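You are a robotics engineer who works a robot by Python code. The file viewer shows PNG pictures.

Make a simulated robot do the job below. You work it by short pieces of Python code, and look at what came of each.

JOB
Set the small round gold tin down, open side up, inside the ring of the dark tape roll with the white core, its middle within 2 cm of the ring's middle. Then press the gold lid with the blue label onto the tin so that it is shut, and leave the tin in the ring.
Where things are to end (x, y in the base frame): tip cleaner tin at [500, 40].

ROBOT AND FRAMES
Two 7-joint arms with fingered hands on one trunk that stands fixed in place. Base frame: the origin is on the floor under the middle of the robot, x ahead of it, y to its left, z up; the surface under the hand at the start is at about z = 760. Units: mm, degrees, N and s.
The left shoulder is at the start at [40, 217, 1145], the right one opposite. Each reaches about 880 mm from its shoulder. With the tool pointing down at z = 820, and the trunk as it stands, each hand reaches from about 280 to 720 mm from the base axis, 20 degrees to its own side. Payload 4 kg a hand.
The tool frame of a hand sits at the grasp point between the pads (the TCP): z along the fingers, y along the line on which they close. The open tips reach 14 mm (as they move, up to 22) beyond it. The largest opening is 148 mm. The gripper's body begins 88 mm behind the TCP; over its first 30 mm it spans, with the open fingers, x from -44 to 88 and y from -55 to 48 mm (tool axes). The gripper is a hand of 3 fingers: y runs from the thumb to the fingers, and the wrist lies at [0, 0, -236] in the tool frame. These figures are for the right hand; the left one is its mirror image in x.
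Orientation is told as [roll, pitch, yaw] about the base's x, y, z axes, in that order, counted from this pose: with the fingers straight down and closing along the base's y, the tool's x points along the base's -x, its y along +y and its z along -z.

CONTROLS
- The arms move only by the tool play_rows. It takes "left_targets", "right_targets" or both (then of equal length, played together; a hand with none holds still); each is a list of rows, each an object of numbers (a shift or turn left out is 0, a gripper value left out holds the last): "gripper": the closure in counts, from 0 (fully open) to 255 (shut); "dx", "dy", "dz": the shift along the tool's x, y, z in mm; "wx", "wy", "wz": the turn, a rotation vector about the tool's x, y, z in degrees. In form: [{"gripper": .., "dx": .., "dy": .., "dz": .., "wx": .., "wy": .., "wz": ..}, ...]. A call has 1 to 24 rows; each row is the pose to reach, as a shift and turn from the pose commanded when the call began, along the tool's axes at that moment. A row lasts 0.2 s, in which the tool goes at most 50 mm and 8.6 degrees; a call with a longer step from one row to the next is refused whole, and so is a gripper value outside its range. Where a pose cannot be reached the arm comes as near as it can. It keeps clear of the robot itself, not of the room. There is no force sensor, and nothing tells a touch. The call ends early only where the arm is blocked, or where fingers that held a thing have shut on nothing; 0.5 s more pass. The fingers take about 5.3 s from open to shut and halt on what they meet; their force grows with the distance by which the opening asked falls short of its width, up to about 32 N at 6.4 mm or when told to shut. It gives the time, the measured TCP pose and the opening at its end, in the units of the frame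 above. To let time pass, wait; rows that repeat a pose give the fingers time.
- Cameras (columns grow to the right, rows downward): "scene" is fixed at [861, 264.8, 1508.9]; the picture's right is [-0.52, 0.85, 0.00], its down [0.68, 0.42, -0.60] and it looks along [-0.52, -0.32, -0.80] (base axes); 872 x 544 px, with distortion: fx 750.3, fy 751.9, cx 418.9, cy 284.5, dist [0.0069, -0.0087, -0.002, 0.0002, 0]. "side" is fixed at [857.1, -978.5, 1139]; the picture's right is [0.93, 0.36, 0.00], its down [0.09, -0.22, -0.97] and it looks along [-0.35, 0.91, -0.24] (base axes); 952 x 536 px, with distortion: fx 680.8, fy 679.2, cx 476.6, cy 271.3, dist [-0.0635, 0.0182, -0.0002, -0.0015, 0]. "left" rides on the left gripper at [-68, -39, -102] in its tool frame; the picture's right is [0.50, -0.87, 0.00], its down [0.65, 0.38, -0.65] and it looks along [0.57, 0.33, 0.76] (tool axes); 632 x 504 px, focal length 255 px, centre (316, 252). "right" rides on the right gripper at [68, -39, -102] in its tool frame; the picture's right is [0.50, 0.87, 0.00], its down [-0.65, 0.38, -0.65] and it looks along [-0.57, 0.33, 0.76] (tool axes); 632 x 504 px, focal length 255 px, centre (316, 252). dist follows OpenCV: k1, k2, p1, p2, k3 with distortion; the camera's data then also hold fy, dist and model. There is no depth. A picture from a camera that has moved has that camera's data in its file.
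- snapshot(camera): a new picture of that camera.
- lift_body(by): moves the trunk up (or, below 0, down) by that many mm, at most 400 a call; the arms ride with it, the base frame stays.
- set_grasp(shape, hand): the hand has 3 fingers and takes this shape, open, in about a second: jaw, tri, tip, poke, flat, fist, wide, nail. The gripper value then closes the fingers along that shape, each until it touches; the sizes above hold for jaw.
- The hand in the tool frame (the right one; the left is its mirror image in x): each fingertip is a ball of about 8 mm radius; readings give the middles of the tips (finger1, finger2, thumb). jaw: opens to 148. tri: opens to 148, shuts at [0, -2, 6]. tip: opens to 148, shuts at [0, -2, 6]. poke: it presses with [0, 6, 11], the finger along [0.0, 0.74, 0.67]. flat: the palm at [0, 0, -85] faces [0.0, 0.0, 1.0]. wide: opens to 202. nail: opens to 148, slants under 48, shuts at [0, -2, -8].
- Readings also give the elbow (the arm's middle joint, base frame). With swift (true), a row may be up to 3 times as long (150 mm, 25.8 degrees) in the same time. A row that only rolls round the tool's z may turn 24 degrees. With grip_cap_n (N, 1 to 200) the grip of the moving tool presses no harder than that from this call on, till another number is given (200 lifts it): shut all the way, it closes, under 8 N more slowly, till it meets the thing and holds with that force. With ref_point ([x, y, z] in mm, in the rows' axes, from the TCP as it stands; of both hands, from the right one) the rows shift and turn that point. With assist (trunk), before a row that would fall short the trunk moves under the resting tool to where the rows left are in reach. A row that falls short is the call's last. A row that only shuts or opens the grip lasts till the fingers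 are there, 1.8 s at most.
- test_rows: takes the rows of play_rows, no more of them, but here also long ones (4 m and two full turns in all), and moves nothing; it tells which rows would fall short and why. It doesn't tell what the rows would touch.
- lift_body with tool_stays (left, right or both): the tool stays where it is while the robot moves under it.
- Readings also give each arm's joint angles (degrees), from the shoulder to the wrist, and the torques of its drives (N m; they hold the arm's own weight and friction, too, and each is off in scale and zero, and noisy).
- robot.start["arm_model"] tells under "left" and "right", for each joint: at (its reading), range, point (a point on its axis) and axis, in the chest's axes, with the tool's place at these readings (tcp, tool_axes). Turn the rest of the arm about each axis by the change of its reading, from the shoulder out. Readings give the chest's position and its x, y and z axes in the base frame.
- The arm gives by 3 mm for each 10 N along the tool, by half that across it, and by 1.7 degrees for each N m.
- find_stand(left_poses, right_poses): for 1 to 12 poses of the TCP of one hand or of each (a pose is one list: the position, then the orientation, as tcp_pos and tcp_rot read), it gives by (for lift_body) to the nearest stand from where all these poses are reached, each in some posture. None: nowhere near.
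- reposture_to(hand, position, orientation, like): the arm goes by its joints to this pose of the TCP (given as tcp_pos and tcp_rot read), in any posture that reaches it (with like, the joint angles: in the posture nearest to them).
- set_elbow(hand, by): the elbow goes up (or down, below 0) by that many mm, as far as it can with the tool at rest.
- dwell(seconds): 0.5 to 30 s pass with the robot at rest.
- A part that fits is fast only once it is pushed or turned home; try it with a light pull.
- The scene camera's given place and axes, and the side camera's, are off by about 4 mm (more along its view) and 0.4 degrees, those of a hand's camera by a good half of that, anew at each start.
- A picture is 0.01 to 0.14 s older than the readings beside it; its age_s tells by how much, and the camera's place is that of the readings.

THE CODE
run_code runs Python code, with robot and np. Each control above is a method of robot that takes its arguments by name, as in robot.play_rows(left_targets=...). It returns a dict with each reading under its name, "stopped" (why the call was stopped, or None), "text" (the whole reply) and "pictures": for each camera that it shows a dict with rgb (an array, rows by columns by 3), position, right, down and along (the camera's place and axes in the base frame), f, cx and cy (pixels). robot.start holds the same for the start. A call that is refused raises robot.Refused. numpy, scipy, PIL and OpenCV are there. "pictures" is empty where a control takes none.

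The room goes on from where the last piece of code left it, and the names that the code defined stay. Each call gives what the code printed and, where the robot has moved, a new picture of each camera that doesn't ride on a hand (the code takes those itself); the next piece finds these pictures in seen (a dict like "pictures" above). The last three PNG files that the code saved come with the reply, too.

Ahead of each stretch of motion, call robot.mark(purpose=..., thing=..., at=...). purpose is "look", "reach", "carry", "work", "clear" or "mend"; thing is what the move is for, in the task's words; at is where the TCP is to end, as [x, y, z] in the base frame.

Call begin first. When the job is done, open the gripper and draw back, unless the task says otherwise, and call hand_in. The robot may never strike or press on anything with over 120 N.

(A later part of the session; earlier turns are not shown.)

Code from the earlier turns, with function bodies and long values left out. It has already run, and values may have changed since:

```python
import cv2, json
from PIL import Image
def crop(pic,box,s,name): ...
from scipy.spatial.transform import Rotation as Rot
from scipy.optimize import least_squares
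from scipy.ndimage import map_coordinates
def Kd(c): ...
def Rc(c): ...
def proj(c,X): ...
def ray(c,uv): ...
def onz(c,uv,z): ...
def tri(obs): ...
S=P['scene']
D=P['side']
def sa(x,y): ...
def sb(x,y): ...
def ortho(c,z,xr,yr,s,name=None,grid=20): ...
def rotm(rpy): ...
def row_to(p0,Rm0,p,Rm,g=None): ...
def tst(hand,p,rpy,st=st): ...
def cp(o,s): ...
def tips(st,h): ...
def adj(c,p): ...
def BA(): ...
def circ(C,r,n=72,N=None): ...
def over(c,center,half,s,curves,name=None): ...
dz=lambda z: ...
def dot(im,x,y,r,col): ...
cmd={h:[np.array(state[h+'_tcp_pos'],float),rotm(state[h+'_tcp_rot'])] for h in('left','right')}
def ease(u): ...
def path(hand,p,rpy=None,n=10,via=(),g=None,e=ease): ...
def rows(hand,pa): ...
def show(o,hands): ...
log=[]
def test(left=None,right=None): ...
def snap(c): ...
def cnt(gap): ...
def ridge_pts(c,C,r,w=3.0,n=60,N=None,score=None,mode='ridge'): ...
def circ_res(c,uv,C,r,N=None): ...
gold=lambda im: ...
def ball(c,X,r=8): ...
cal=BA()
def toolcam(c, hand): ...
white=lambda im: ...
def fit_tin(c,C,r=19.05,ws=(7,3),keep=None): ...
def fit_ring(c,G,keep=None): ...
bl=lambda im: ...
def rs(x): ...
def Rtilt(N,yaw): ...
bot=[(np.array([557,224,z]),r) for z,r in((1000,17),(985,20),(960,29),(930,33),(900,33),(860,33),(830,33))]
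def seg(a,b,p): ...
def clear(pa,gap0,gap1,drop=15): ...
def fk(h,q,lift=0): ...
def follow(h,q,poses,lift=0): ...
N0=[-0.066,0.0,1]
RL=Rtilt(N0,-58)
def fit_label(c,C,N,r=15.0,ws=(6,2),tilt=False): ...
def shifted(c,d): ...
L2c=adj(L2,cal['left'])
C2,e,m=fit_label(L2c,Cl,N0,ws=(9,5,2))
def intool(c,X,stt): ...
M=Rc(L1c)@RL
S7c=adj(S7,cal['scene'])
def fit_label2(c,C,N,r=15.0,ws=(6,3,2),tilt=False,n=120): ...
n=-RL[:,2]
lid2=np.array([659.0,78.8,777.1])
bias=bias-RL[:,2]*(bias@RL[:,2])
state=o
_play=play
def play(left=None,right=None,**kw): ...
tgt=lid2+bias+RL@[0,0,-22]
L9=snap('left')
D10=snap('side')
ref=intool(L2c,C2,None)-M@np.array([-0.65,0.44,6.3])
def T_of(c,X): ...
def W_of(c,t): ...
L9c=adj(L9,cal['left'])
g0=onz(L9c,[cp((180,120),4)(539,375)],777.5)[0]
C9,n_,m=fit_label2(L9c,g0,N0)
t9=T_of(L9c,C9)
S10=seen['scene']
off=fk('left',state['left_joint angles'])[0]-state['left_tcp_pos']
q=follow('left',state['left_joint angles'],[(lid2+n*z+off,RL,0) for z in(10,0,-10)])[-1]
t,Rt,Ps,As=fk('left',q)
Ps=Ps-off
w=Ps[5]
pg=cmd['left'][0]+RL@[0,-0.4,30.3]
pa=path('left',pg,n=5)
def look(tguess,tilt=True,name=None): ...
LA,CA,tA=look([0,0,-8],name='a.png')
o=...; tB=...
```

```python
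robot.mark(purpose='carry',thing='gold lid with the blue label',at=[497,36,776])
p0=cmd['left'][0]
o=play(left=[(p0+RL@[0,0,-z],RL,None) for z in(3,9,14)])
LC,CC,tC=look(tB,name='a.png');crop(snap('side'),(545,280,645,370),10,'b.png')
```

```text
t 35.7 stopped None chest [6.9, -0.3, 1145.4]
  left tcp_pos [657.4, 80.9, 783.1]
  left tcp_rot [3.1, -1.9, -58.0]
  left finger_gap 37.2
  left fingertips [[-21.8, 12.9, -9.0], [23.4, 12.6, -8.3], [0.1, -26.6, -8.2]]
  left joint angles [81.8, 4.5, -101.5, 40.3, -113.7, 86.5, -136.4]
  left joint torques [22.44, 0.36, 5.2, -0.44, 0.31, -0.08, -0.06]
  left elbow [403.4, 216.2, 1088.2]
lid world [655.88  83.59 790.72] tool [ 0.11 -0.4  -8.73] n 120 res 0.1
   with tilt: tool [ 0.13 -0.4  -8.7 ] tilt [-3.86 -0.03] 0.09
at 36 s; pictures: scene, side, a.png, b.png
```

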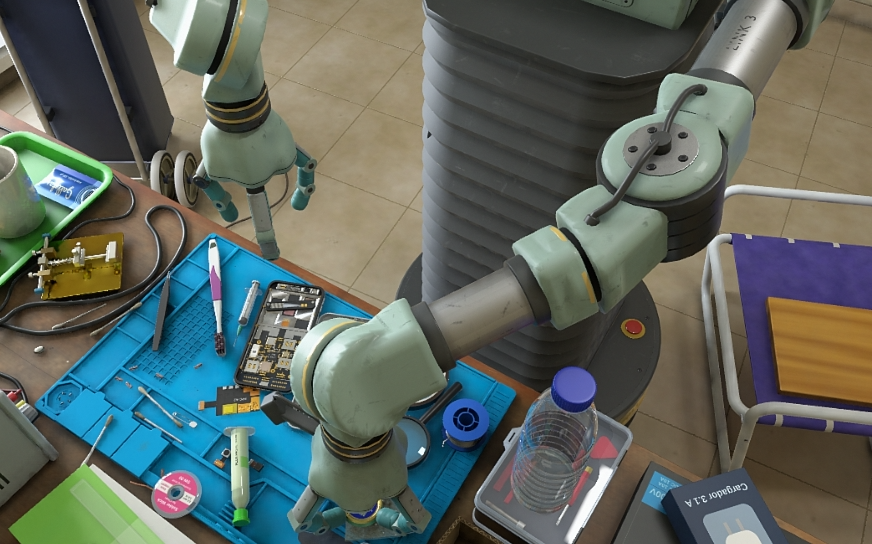

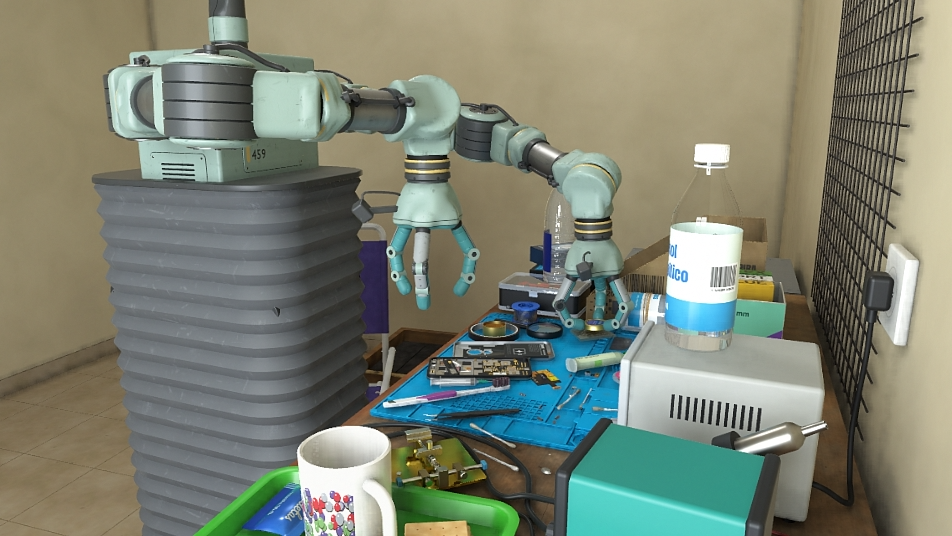

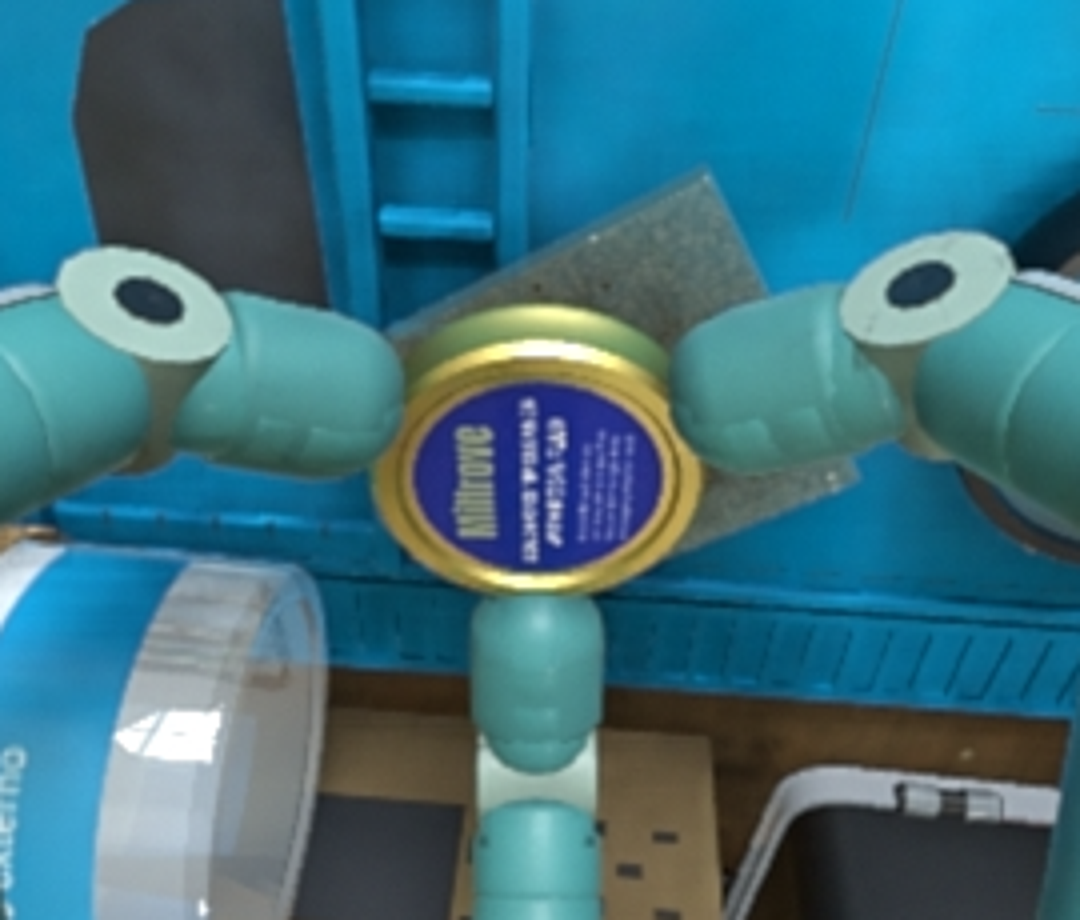

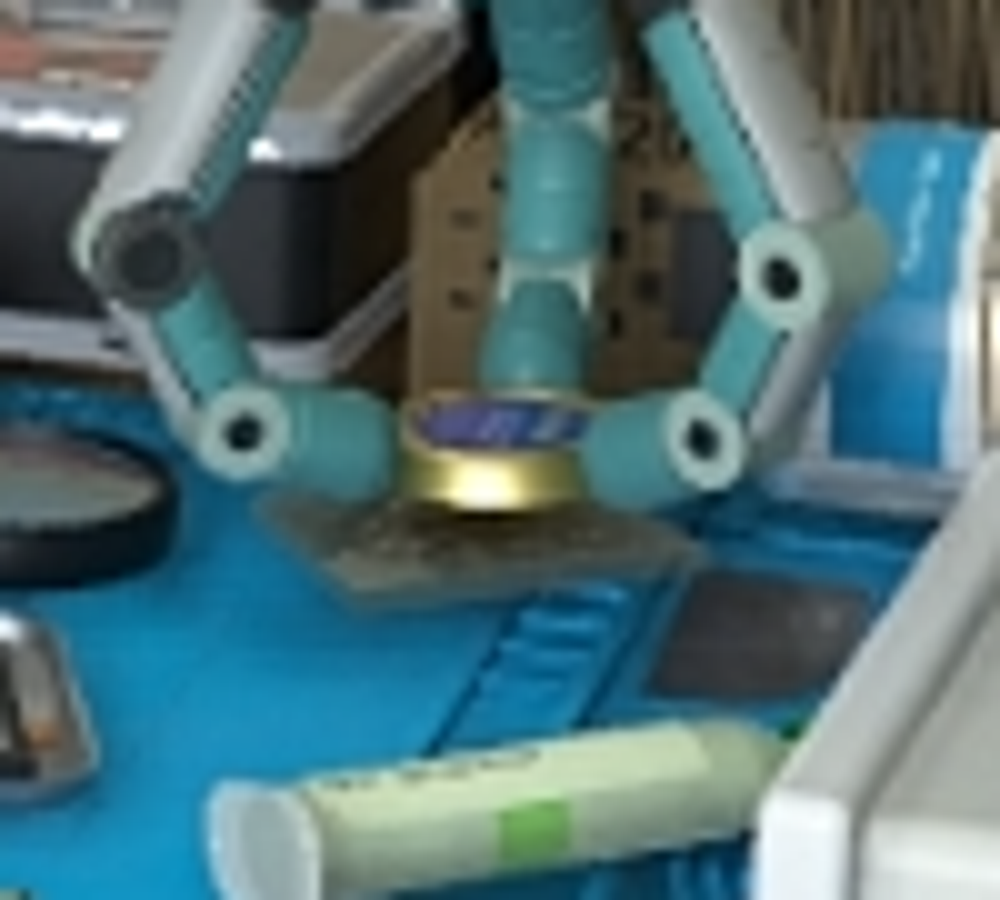

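```python
RF=rotm([0,0,-48])
pa=path('left',[496.5,36.2,808],RF,n=12,via=[[652,75,828],[505,38,830]])
if test(left=pa):
    o=play(left=pa);stLD=o
    LD,CD,tD=look(tC)
    crop(LD,(180,90,450,320),4,'a.png');D11=snap('side');crop(D11,(445,270,545,360),10,'b.png');S11=snap('scene');crop(S11,(340,300,480,430),7,'c.png')
```

```text
every row is in reach
left fingertips at the last pose, as now bent (base frame): [[520.0, 29.0, 817.0], [490.0, 62.0, 818.0], [477.0, 19.0, 817.0]]
t 39.1 stopped None chest [5.7, -1.3, 1143.9]
  left tcp_pos [494.2, 35.8, 809.6]
  left tcp_rot [-0.3, 0.3, -48.2]
  left finger_gap 37.2
  left fingertips [[-21.8, 12.9, -9.0], [23.4, 12.6, -8.3], [0.1, -26.6, -8.2]]
  left joint angles [85.0, 16.5, -100.7, 91.6, -123.2, 93.4, -90.1]
  left joint torques [18.75, -0.38, 7.63, -0.07, 0.33, -0.16, -0.07]
  left elbow [396.1, 294.1, 1108.2]
lid world [492.16  39.75 817.22] tool [ 0.14 -0.38 -8.62] n 120 res 0.1
   with tilt: tool [ 0.18 -0.35 -8.56] tilt [ 0.03 -0.1 ] 0.08
at 39 s; pictures: scene, side, a.png, b.png, c.png
```

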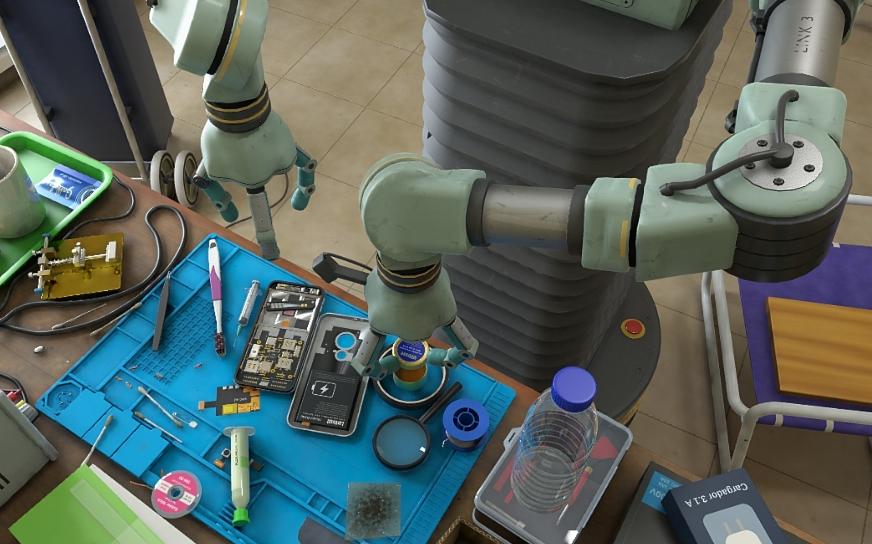

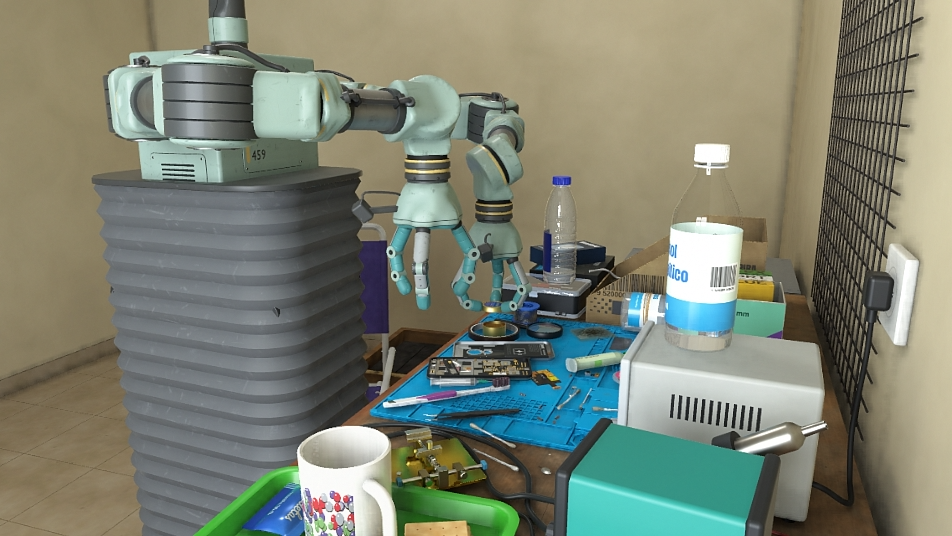

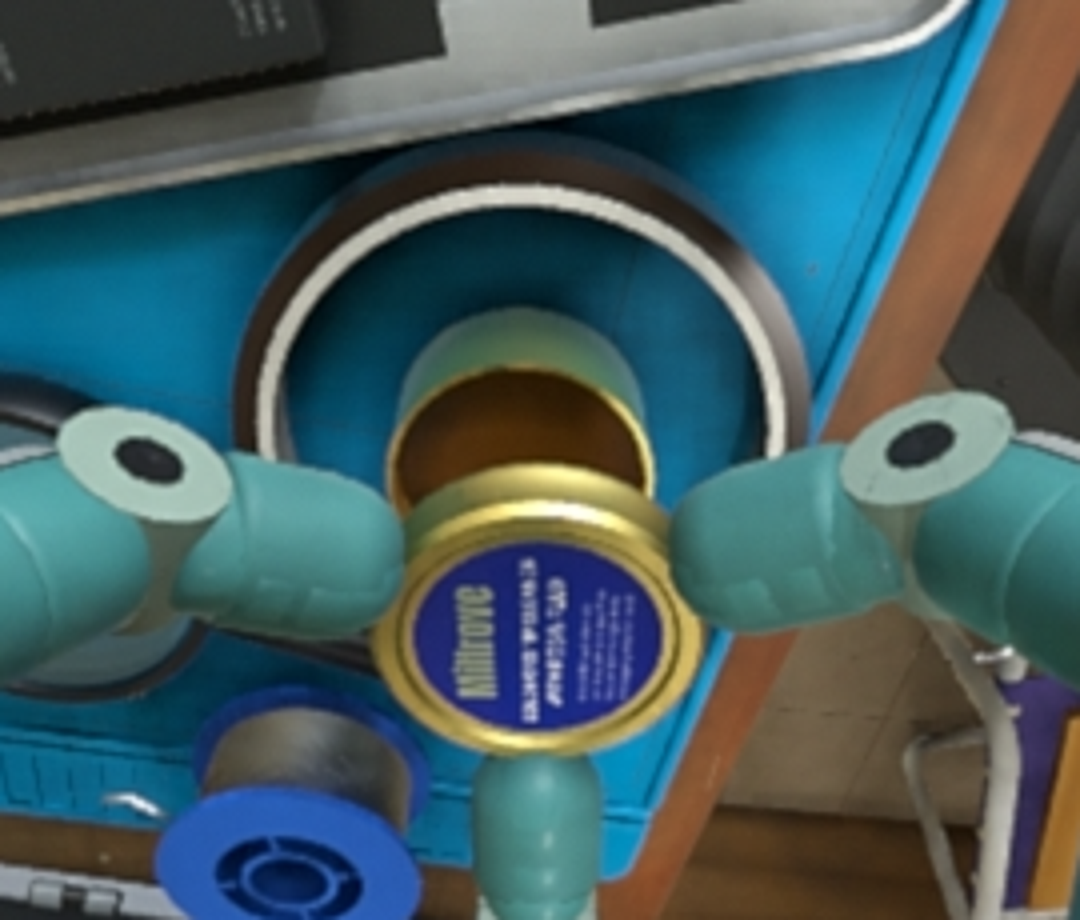

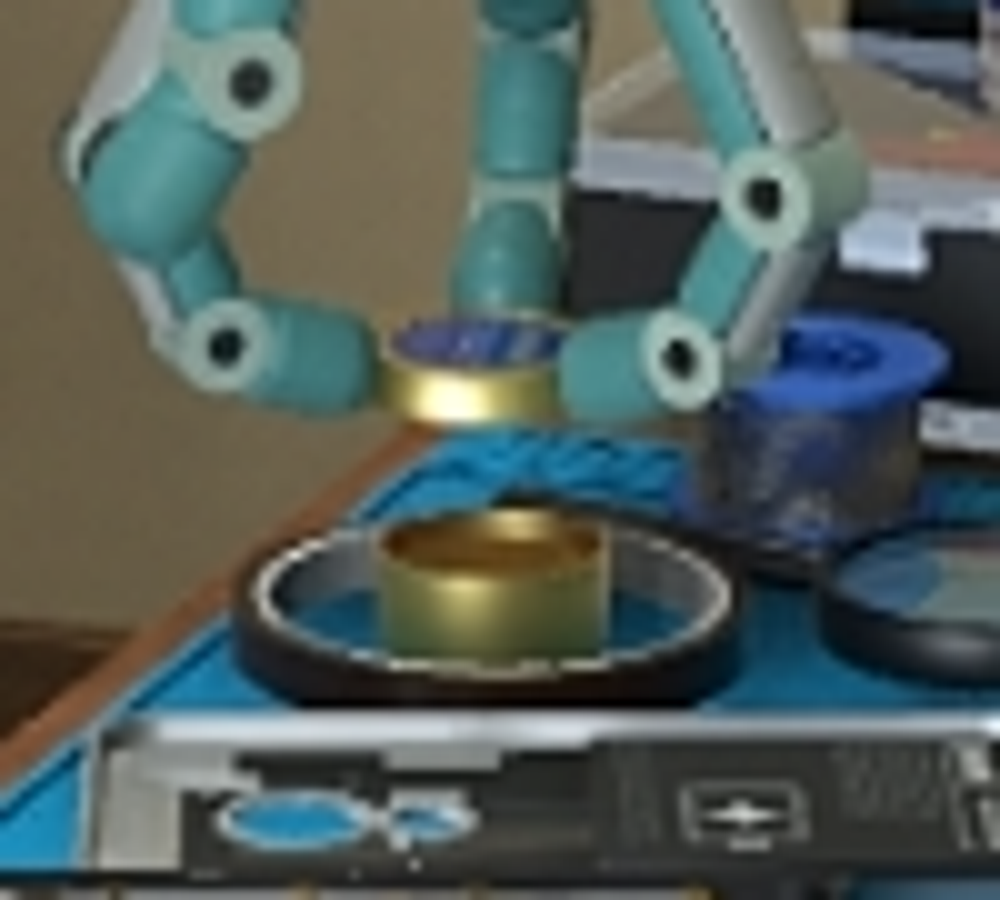

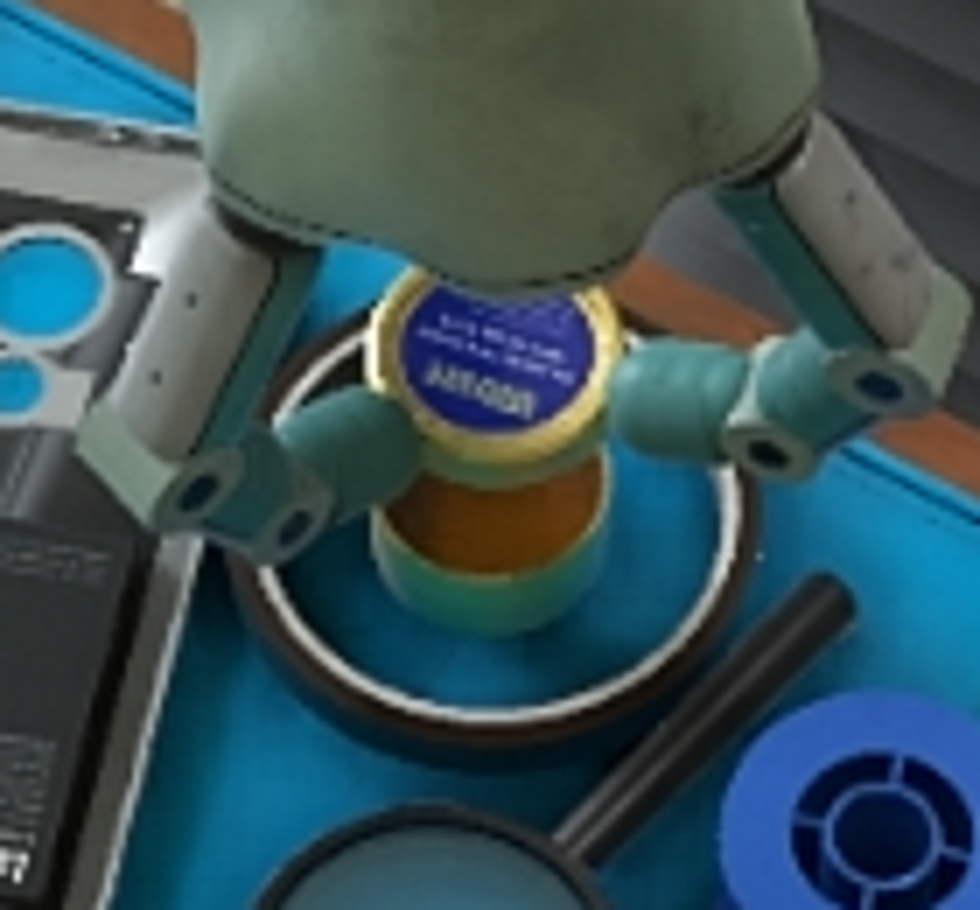

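```python
g0=onz(LD,[cp((180,90),4)(522,485)],781.5)[0]
vmax=cp((180,90),4)(0,492)[1]
Ct,e,m=fit_tin(LD,g0,r=19.0,ws=(4,2.5),keep=lambda e:e[:,1]<vmax);print('tin (hand cam)',Ct,len(e),m,'lid-tin',CD-Ct)
S11c,D11c=adj(S11,cal['scene']),adj(D11,cal['side'])
def centre2d(c,C,r,kind,N=None):
    C=np.array(C,float);im=np.asarray(c['rgb'],float)
    for w in(3,2,1.5):
        if kind=='tin': e=ridge_pts(c,C,r,min(w,1.5),score=gold,n=90)
        else:
            e=ridge_pts(c,C,r,w,n=90,N=N,score=bl,mode='rise');ctr=proj(c,C)[0];d=(e-ctr);d/=np.linalg.norm(d,axis=1)[:,None]
            smp=lambda p:np.stack([map_coordinates(im[...,k],[p[:,1],p[:,0]],order=1) for k in range(3)],1)
            a,b=smp(e-1.5*d),smp(e+1.5*d);e=e[(a[:,2]>a[:,1]+15)&(b[:,0]>b[:,2]+5)&(b[:,0]>b[:,1])]
        o=least_squares(lambda x:circ_res(c,e,C+x[0]*c['right']+x[1]*c['down'],r,N=N)+x[2],[0,0,0],loss='cauchy',f_scale=.3)
        C=C+o.x[0]*c['right']+o.x[1]*c['down']
    return proj(c,C)[0]
uvS_t=centre2d(S7c,[495,35.4,781.7],18.9,'tin');dd=cp((445,270),10)
uvD_t=np.array(dd(493,542))
tinW,r_=tri([(S7c,uvS_t),(D11c,uvD_t)]);print('tin world',tinW,r_)
LDw=shifted(LD,tinW-Ct)
lw=CD+tinW-Ct
uvS_l=centre2d(S11c,lw,15,'lid');uvD_l=centre2d(D11c,lw,15,'lid')
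for ob in([(S11c,uvS_l),(D11c,uvD_l)],[(S11c,uvS_l),(LDw,proj(LD,CD)[0])],[(S11c,uvS_l),(D11c,uvD_l),(LDw,proj(LD,CD)[0])]):
    X,r_=tri(ob);print(X-tinW,r_)
cur=[circ(tinW,19),circ(X,15),circ(X-dz(7.5),20.5),circ(tinW-dz(18),19.4)]
Image.fromarray(np.hstack([over(LDw,tinW+dz(15),75,4,cur),over(S11c,tinW+dz(15),37,8,cur).repeat(1,0)[:592].__array__() if False else cv2.resize(over(S11c,tinW+dz(15),37,8,cur),(600,600)),over(D11c,tinW+dz(15),25,12,cur)])).save('a.png')
```

```text
tin (hand cam) [494.81  39.98 781.92] 31 0.09313547254050203 lid-tin [-2.65 -0.23 35.3 ]
tin world [495.63  35.66 782.4 ] [array([-0.1,  0.2]), array([-0.1, -0.1])]
[-2.69  0.04 33.95] [array([-0. ,  0.1]), array([-0. , -0.1])]
[-2.62  0.26 34.6 ] [array([ 0.1, -0.1]), array([-0.3, -0.2])]
[-2.72  0.28 34.13] [array([0.2, 0.1]), array([-0. , -0.2]), array([-0.1, -0.8])]
at 39 s; pictures: a.png
```

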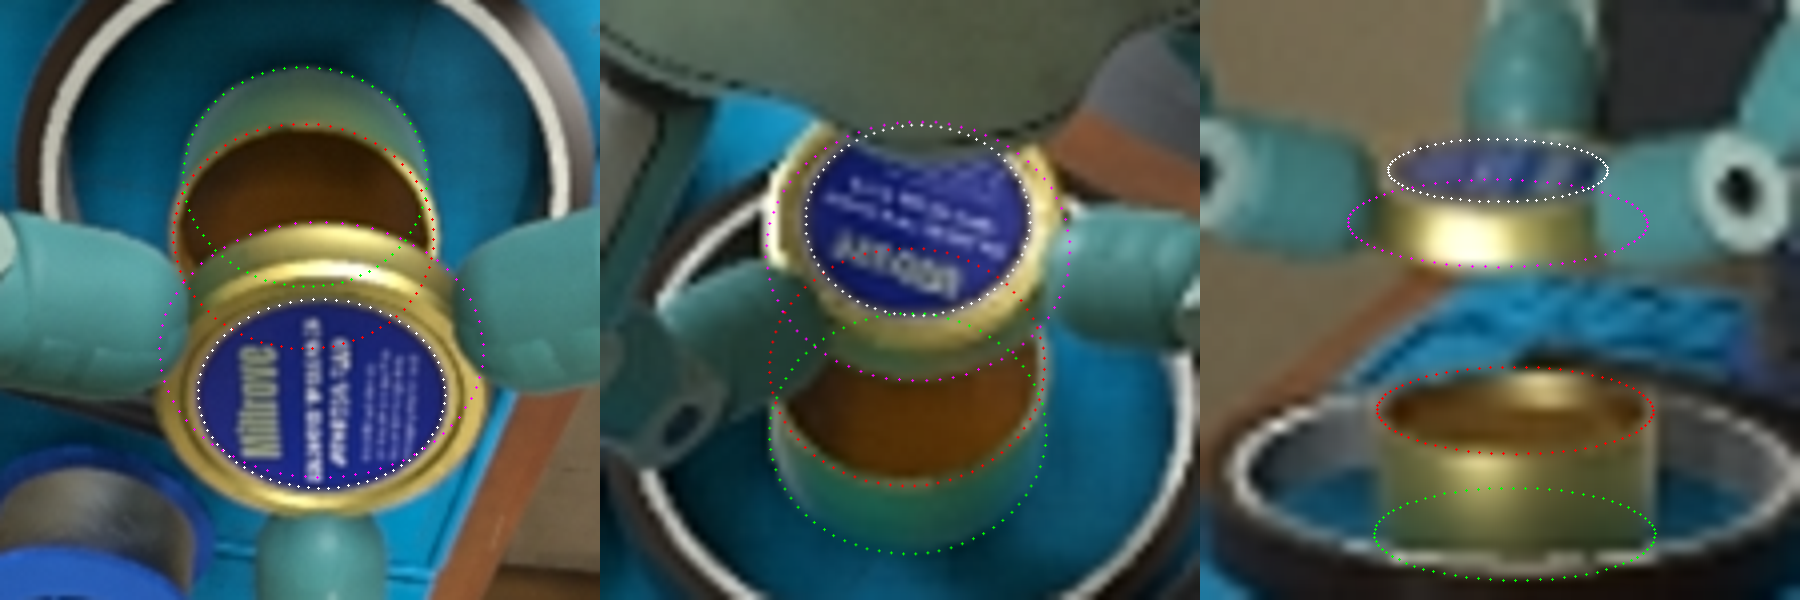

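```python
G0,e,m=fit_ring(LD,Ct-dz(9.5),keep=lambda e:e[:,1]<203);print('ring-tin',G0-Ct,len(e),m)
pa=path('left',cmd['left'][0]+[2.6,-0.15,-24],n=5)
o=play(left=pa)
def measure(guess,name='a.png'):
    Lx,Cx,tx=look(tD)
    Sx,Dx=adj(snap('scene'),cal['scene']),adj(snap('side'),cal['side'])
    uS=centre2d(Sx,tinW+guess,15,'lid');uD=centre2d(Dx,tinW+guess,15,'lid')
    X,r_=tri([(Sx,uS),(Dx,uD)]);print('lid - tin (fixed cams)',X-tinW,r_)
    G,e,m=fit_ring(Lx,Cx-(X-tinW)+(G0-Ct),keep=lambda e:(e[:,1]<200)|(e[:,1]>252));print('lid - tin (by ring, hand cam)',Cx-(G-(G0-Ct)),len(e),m)
    Lw=shifted(Lx,X-Cx)
    cur=[circ(tinW,19),circ(X,15),circ(X-dz(7.5),20.5),circ(tinW-dz(18),19.4)]
    Image.fromarray(np.vstack([np.hstack([over(Lw,tinW,75,4,k),over(Sx,tinW,30,10,k),over(Dx,tinW,25,12,k)]) for k in(cur,[])])).save(name)
    return Lx,Sx,Dx,X
LE,SE,DE,XE=measure(dz(10.3))
```

```text
ring-tin [-0.33  0.1  -7.76] 44 0.010087119327714587
t 40.4 stopped None chest [5.8, -1.3, 1143.9]
  left tcp_pos [498.5, 37.6, 786.8]
  left tcp_rot [-0.2, 0.3, -48.2]
  left finger_gap 36.9
  left fingertips [[-20.3, 14.9, -8.9], [23.5, 13.1, -7.4], [-0.1, -26.4, -9.5]]
  left joint angles [82.8, 16.0, -101.6, 89.3, -124.0, 91.3, -90.5]
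  left joint torques [18.82, 0.5, 7.55, 0.6, 0.19, -0.23, 0.0]
  left elbow [396.7, 291.9, 1094.1]
lid world [495.02  43.03 791.72] tool [ 2.68  1.33 -5.32] n 120 res 0.39
   with tilt: tool [ 0.59 -0.04 -8.36] tilt [-0.54  3.4 ] 0.07
lid - tin (fixed cams) [-2.8  -0.28  9.9 ] [array([ 0.9, -2.7]), array([1.7, 1. ])]
lid - tin (by ring, hand cam) [ 1.2   3.35 10.73] 45 0.13863478484729835
at 40 s; pictures: scene, side, a.png
```

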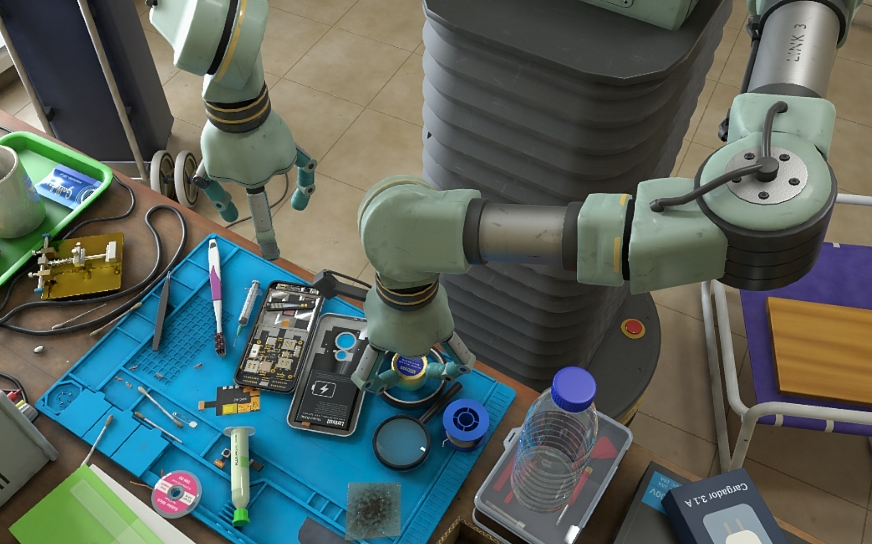

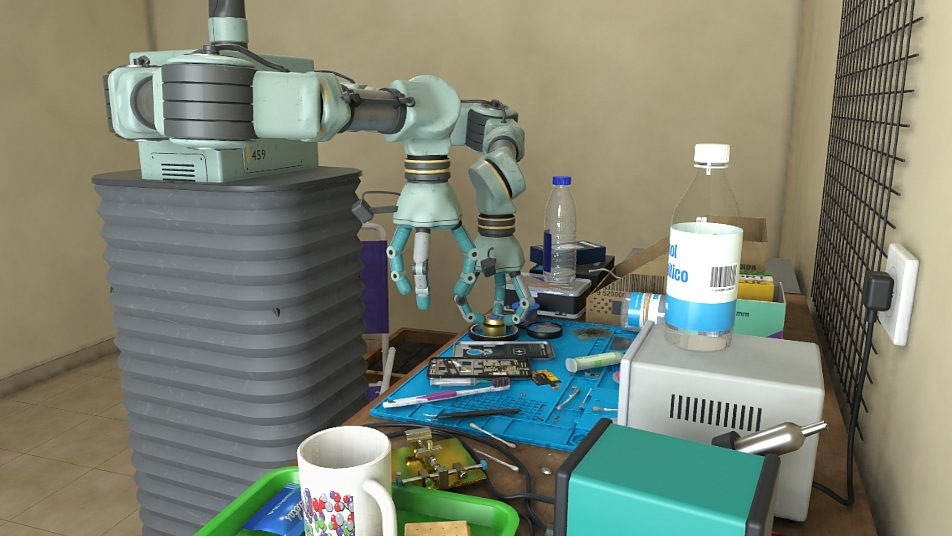

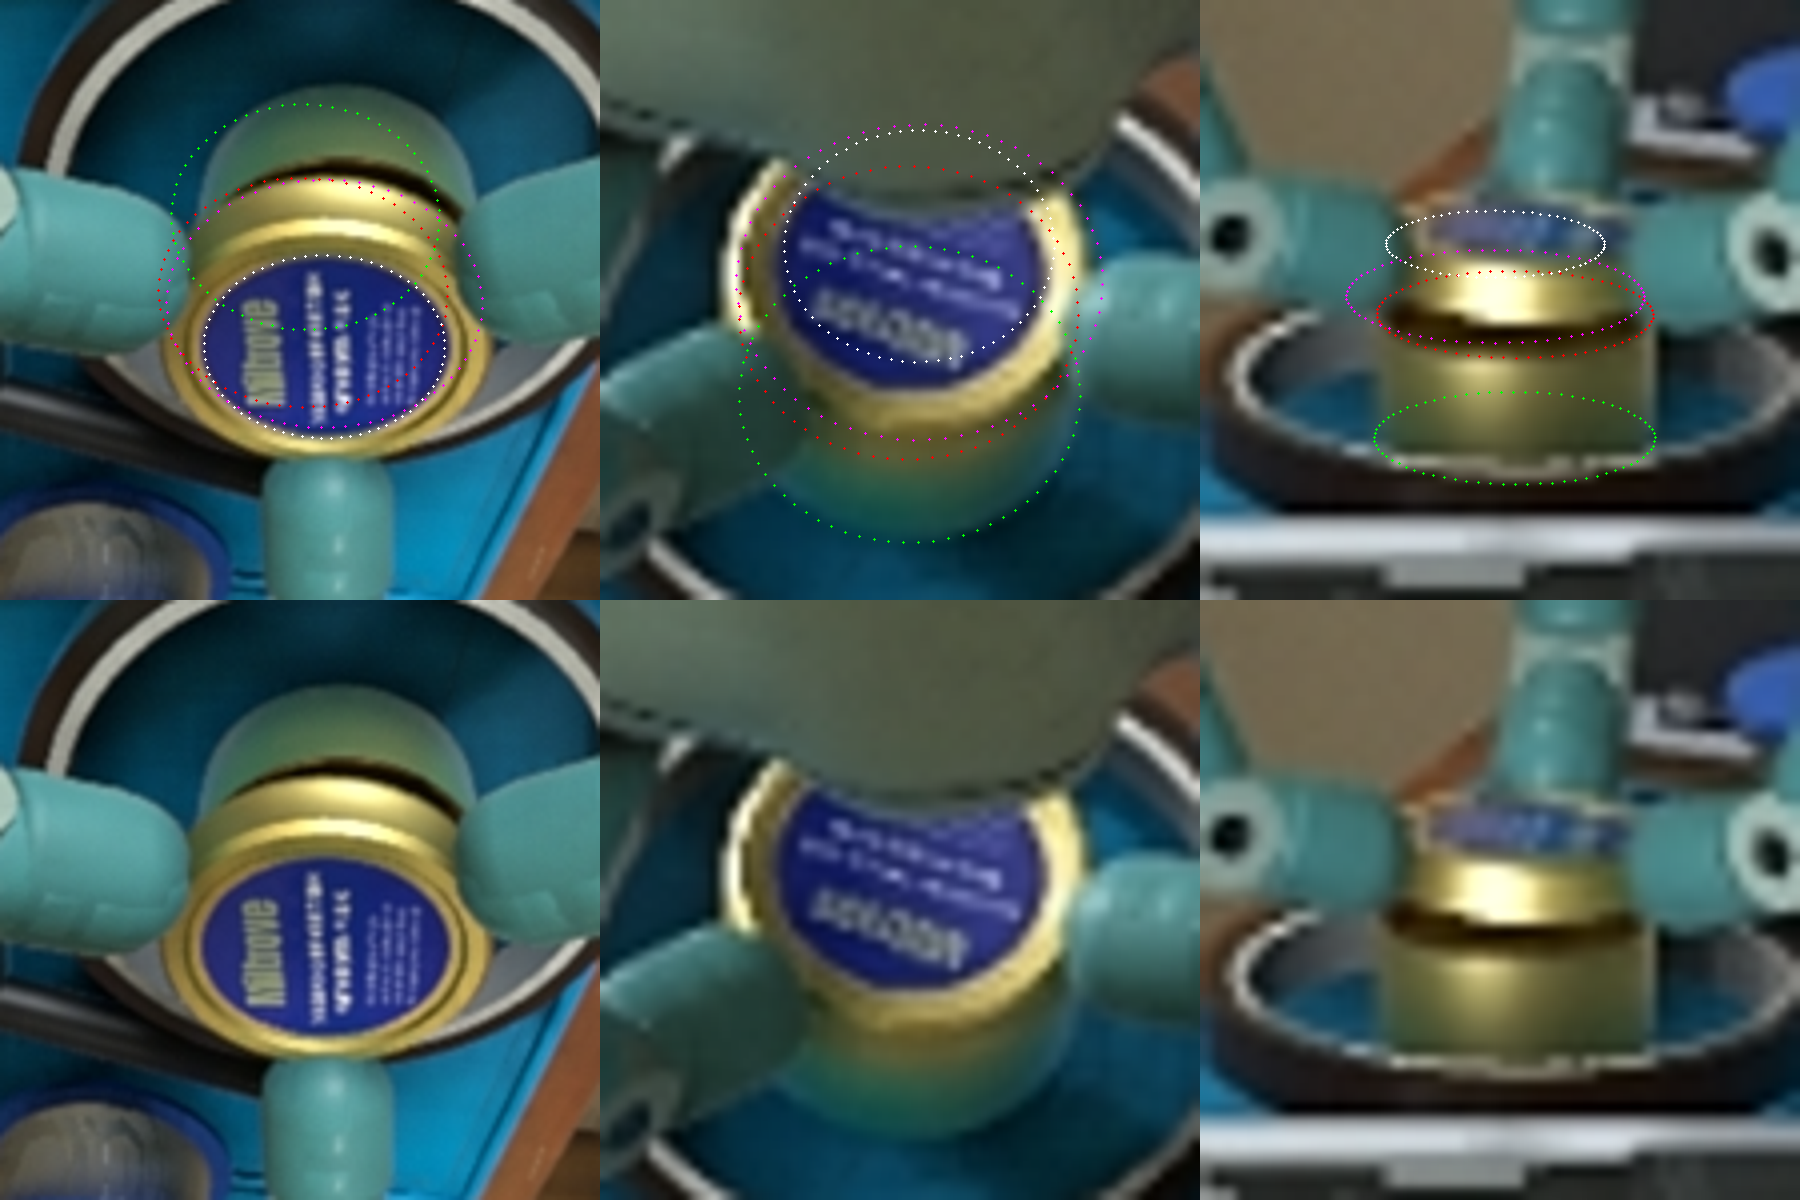

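```python
LF,CF,tF=look(tD)
Image.fromarray(np.vstack([LD['rgb'][160:330,170:460],LF['rgb'][160:330,170:460]])).resize((290*4,340*4),Image.BICUBIC).save('a.png')
DF=adj(snap('side'),cal['side']);SF=adj(snap('scene'),cal['scene'])
Image.fromarray(np.hstack([D11['rgb'][270:350,445:545],DF['rgb'][270:350,445:545]])).resize((1600,640),Image.BICUBIC).save('b.png')
RF_=snap('right');crop(RF_,(330,210,470,350),7,'c.png')
g=np.array([1.2,1.5,11.5])
uS=centre2d(SF,tinW+g,15,'lid');uD=centre2d(DF,tinW+g,15,'lid')
X,r_=tri([(SF,uS),(DF,uD)]);print('lid - tin (fixed cams)',X-tinW,r_)
```

```text
lid world [494.9   43.08 791.66] tool [ 2.8   1.28 -5.26] n 120 res 0.38
   with tilt: tool [ 0.66 -0.01 -8.27] tilt [-0.54  3.3 ] 0.07
lid - tin (fixed cams) [ 2.43  1.64 12.46] [array([-0.1,  0.3]), array([-0.1, -0.1])]
at 40 s; pictures: a.png, b.png, c.png
```

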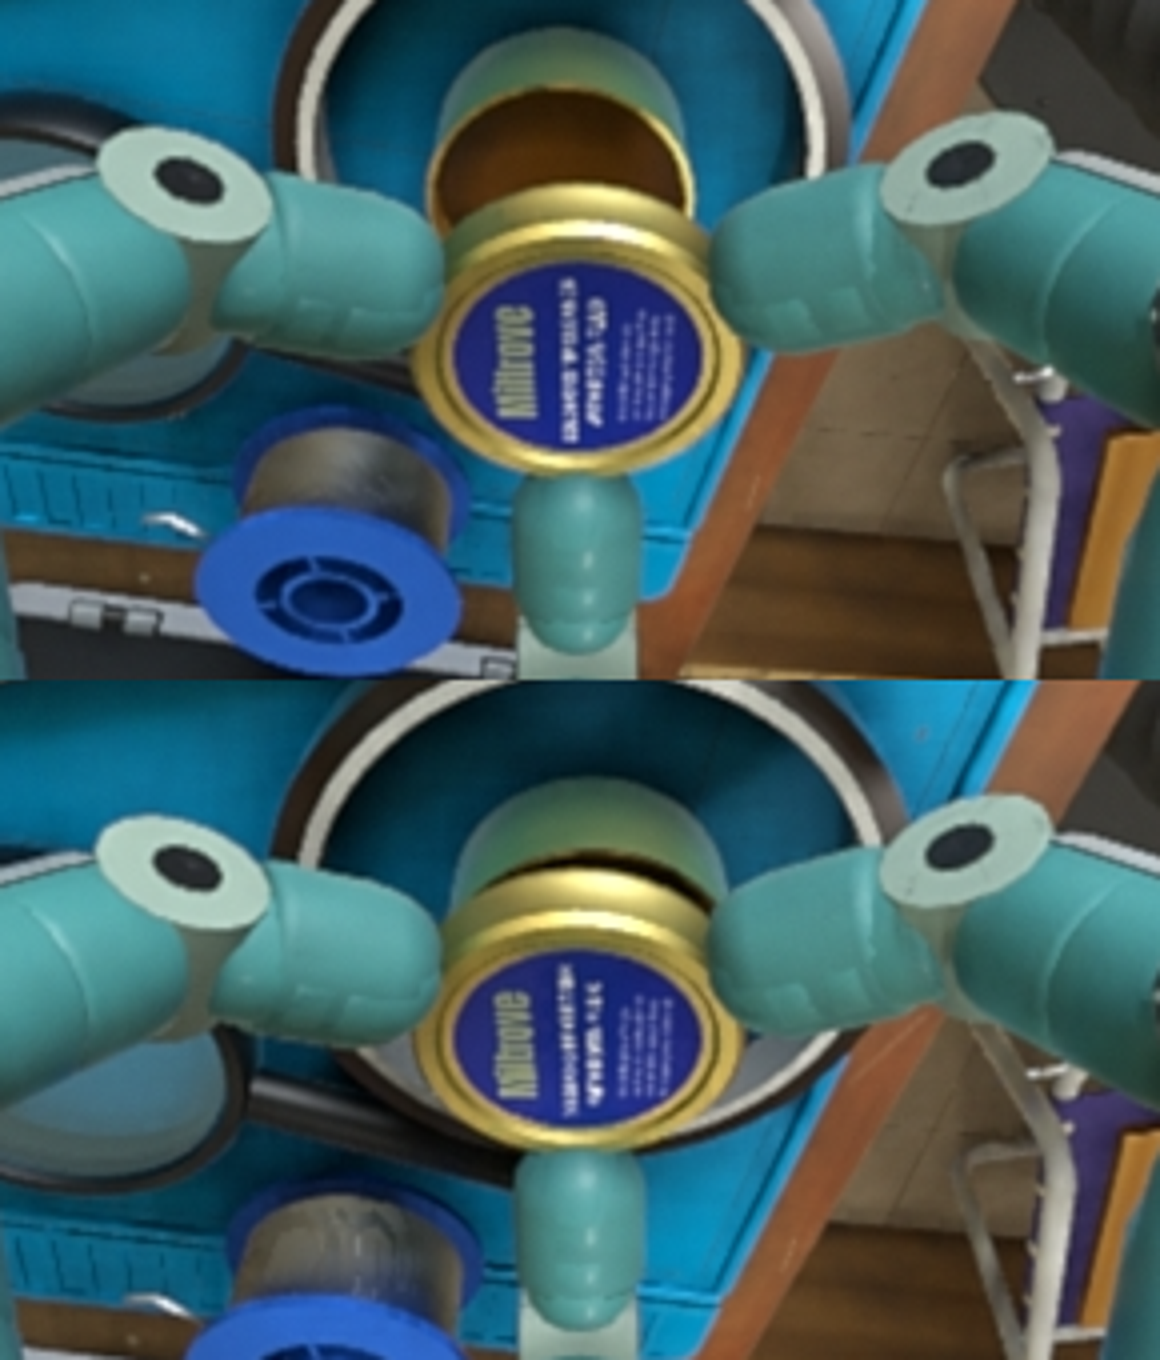

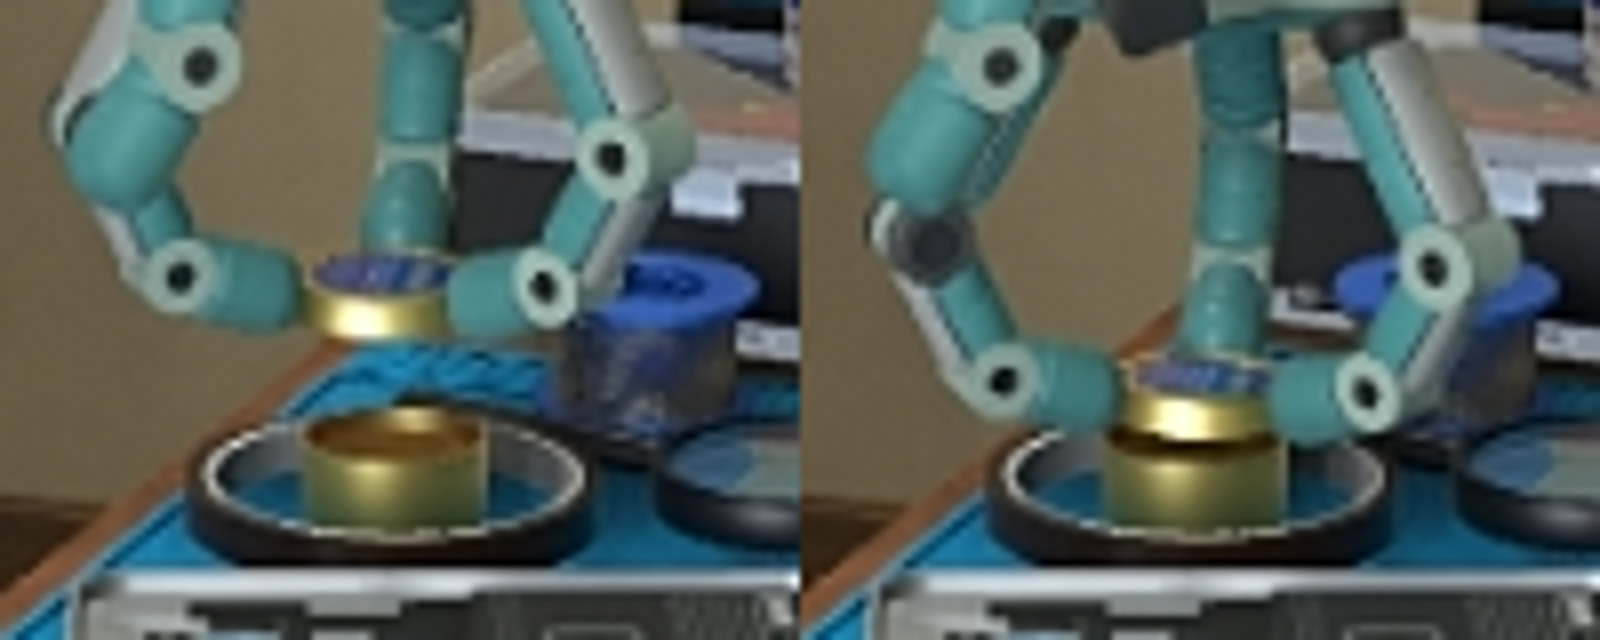

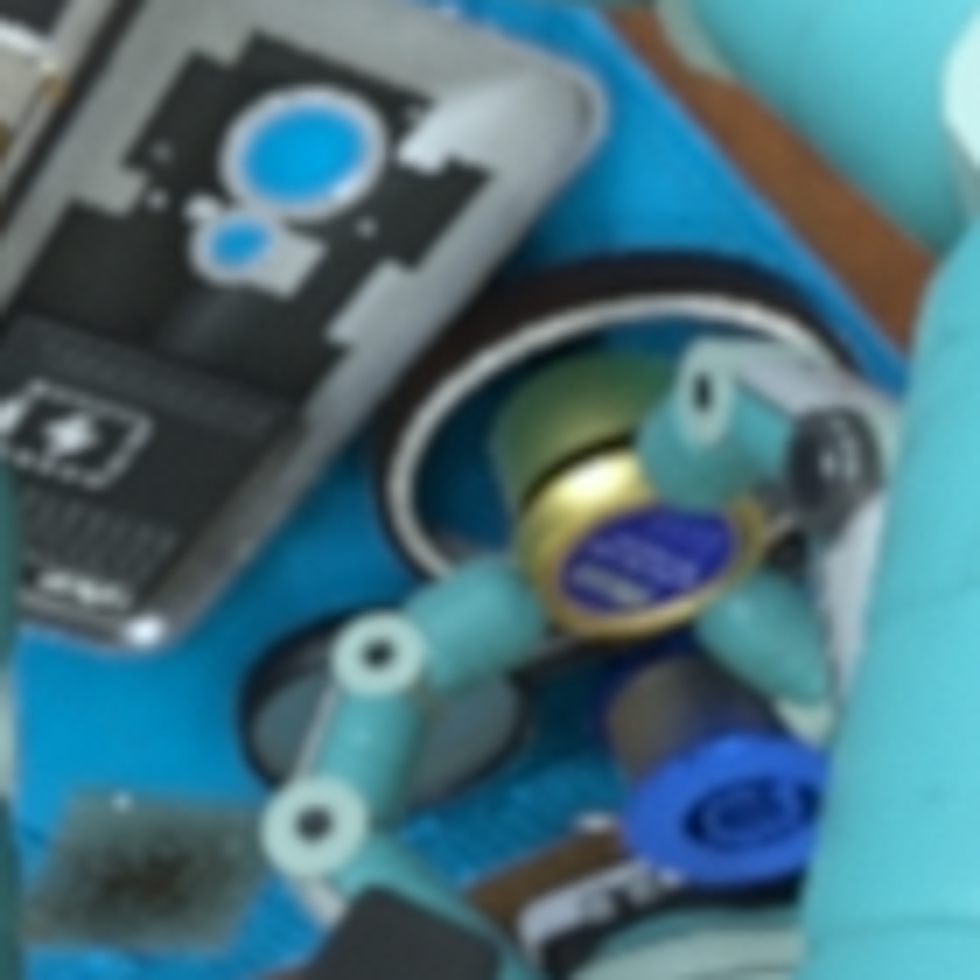

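```python
cm={21.7:(644.61,89.7,826.19),23.4:(648.85,90.77,782.18),31.3:(659.01,79.79,799.15),32.9:(660.67,79.58,768.9),34.7:(660.67,79.58,768.9),35.7:(659.75,79.58,782.9),39.1:(496.5,36.2,808),40.4:(499.1,36.05,784)}
sv=state
for o in log:
    if o['time'] in cm:
        state=sv;t,Rt,Ps,As=fk('left',o['left_joint angles'])
        print(o['time'],'fk-cmd',t-cm[o['time']],'reading-cmd',np.array(o['left_tcp_pos'])-cm[o['time']],o['left_joint torques'])
print(log[-1]['text'])
CFt,tl,m=fit_label2(LF,CF,[0,0.05,1],tilt=True)
G,e,m=fit_ring(LF,CFt-[2,1.5,12]+(G0-Ct),keep=lambda e:(e[:,1]<200)|(e[:,1]>252));print('lid - tin (by ring, hand cam)',CFt-(G-(G0-Ct)),len(e),m,tl)
```

```text
21.7 fk-cmd [-4.27 -1.88  4.37] reading-cmd [-0.31 -1.9   0.21] [22.37, 0.71, 6.13, -0.72, 0.3, -0.11, -0.09]
23.4 fk-cmd [-4.47 -1.68  4.94] reading-cmd [ 0.45 -0.37  2.32] [20.72, -0.08, 5.41, -0.58, 0.26, -0.22, -0.01]
31.3 fk-cmd [-4.43 -1.1   4.09] reading-cmd [-0.51 -0.29  0.95] [22.21, 0.52, 5.36, -0.64, 0.24, -0.16, -0.03]
32.9 fk-cmd [-3.49 -1.74  3.95] reading-cmd [ 0.63 -0.88  0.5 ] [20.77, -0.74, 4.41, -0.94, 0.28, -0.25, -0.06]
34.7 fk-cmd [-4.62 -1.96  3.51] reading-cmd [-0.87 -2.58  0.4 ] [22.45, 0.23, 4.63, -0.55, 0.16, -0.21, 0.0]
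35.7 fk-cmd [-5.86  0.24  2.83] reading-cmd [-2.35  1.32  0.2 ] [22.44, 0.36, 5.2, -0.44, 0.31, -0.08, -0.06]
39.1 fk-cmd [-5.36 -1.26  3.93] reading-cmd [-2.3 -0.4  1.6] [18.75, -0.38, 7.63, -0.07, 0.33, -0.16, -0.07]
40.4 fk-cmd [-4.31  0.01  5.12] reading-cmd [-0.6   1.55  2.8 ] [18.82, 0.5, 7.55, 0.6, 0.19, -0.23, 0.0]
time: 40.4
left_tcp_pos: [498.5, 37.6, 786.8]
left_tcp_rot: [-0.2, 0.3, -48.2]
left_finger_gap: 36.9
left_shape: nail
left_fingertips: [[-20.3, 14.9, -8.9], [23.5, 13.1, -7.4], [-0.1, -26.4, -9.5]]
left_joint angles: [82.8, 16.0, -101.6, 89.3, -124.0, 91.3, -90.5]
left_joint torques: [18.82, 0.5, 7.55, 0.6, 0.19, -0.23, 0.0]
left_elbow: [396.7, 291.9, 1094.1]
right_tcp_pos: [475.7, -165.0, 892.7]
right_tcp_rot: [0.2, 0.0, 14.6]
right_finger_gap: 70.2
right_shape: jaw
right_fingertips: [[38.2, 21.5, 6.2], [-36.3, 22.3, 5.8], [0.0, -43.7, 6.3]]
right_joint angles: [90.3, 37.7, -93.1, 107.9, -124.1, 105.2, 112.4]
right_joint torques: [19.84, -0.09, 9.85, -0.29, -0.05, 0.09, 0.04]
right_elbow: [348.3, -416.5, 1147.9]
left joints allow a turn about the tool's z of: [90.0, -290.0]
trunk travel left (down, up): [-316.0, 189.0]
chest position: [5.8, -1.3, 1143.9]
chest axes: [[1.0, 0.0, -0.0051], [0.0, 1.0, 0.0007], [0.0051, -0.0007, 1.0]]
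lid - tin (by ring, hand cam) [ 1.54  0.9  13.65] 47 0.10602729266156445 [-0.54  3.35]
at 40 s; pictures: none, as the robot has not moved
```

```python
Rn=Rot.from_rotvec([3.0,0.5,0],degrees=True).as_matrix()@RF
print('lid normal after',Rot.from_rotvec([3.0,0.5,0],degrees=True).apply([-0.0094,0.058,1]))
p0=cmd['left'][0];pl=p0+RF@[0,0,-4]+[-1.9,-1.2,-2.5]
o=play(left=path('left',pl-Rn@[0,0,-4],Rn,n=3))
def measure(guess,name='a.png'):
    Lx=adj(snap('left'),cal['left'])
    C,_,_=fit_label2(Lx,W_of(Lx,[0.5,0,-8.5]),[0,0,1],ws=(9,5,3,2))
    Cx,tl,m=fit_label2(Lx,C,[0,0,1],tilt=True);N=[*np.radians(tl),1]
    print('lid in tool',T_of(Lx,Cx),'tilt',tl,round(m,2))
    G,e,m=fit_ring(Lx,Cx-guess+(G0-Ct),keep=lambda e:(e[:,1]<200)|(e[:,1]>252));g=Cx-(G-(G0-Ct));print('lid - tin (by ring, hand cam)',g,len(e),round(m,2))
    Sx,Dx=adj(snap('scene'),cal['scene']),adj(snap('side'),cal['side'])
    uS=centre2d(Sx,tinW+g-dz(1),15,'lid');uD=centre2d(Dx,tinW+g-dz(1),15,'lid')
    X,r_=tri([(Sx,uS),(Dx,uD)]);print('lid - tin (fixed cams)',X-tinW,r_)
    Lw=shifted(Lx,X-Cx)
    cur=[circ(tinW,19),circ(X,15,N=N),circ(X-7.5*np.array(N),20.5,N=N),circ(tinW-dz(18),19.4)]
    Image.fromarray(np.vstack([np.hstack([over(Lw,tinW,75,4,k),over(Sx,tinW,30,10,k),over(Dx,tinW,25,12,k)]) for k in(cur,[])])).save(name)
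    return Lx,Sx,Dx,X
LG,SG,DG,XG=measure(dz(10))
```

```text
lid normal after [-0.    0.01  1.  ]
t 41.4 stopped None chest [5.8, -1.4, 1143.9]
  left tcp_pos [496.4, 35.3, 782.7]
  left tcp_rot [1.5, 2.9, -48.2]
  left finger_gap 36.9
  left fingertips [[-22.6, 14.1, -8.5], [23.5, 13.1, -7.4], [-0.1, -26.4, -9.5]]
  left joint angles [83.5, 13.7, -103.3, 87.7, -124.1, 93.3, -90.5]
  left joint torques [19.05, -0.15, 7.43, 0.18, 0.24, -0.08, -0.05]
  left elbow [397.9, 272.0, 1097.0]
lid in tool [ 0.6  -0.02 -8.34] tilt [0.18 0.54] 0.07
lid - tin (by ring, hand cam) [-0.94 -1.08  9.9 ] 43 0.17
lid - tin (fixed cams) [-0.84 -0.48  8.32] [array([-0.1,  0.2]), array([-0.1, -0.1])]
at 41 s; pictures: scene, side, a.png
```

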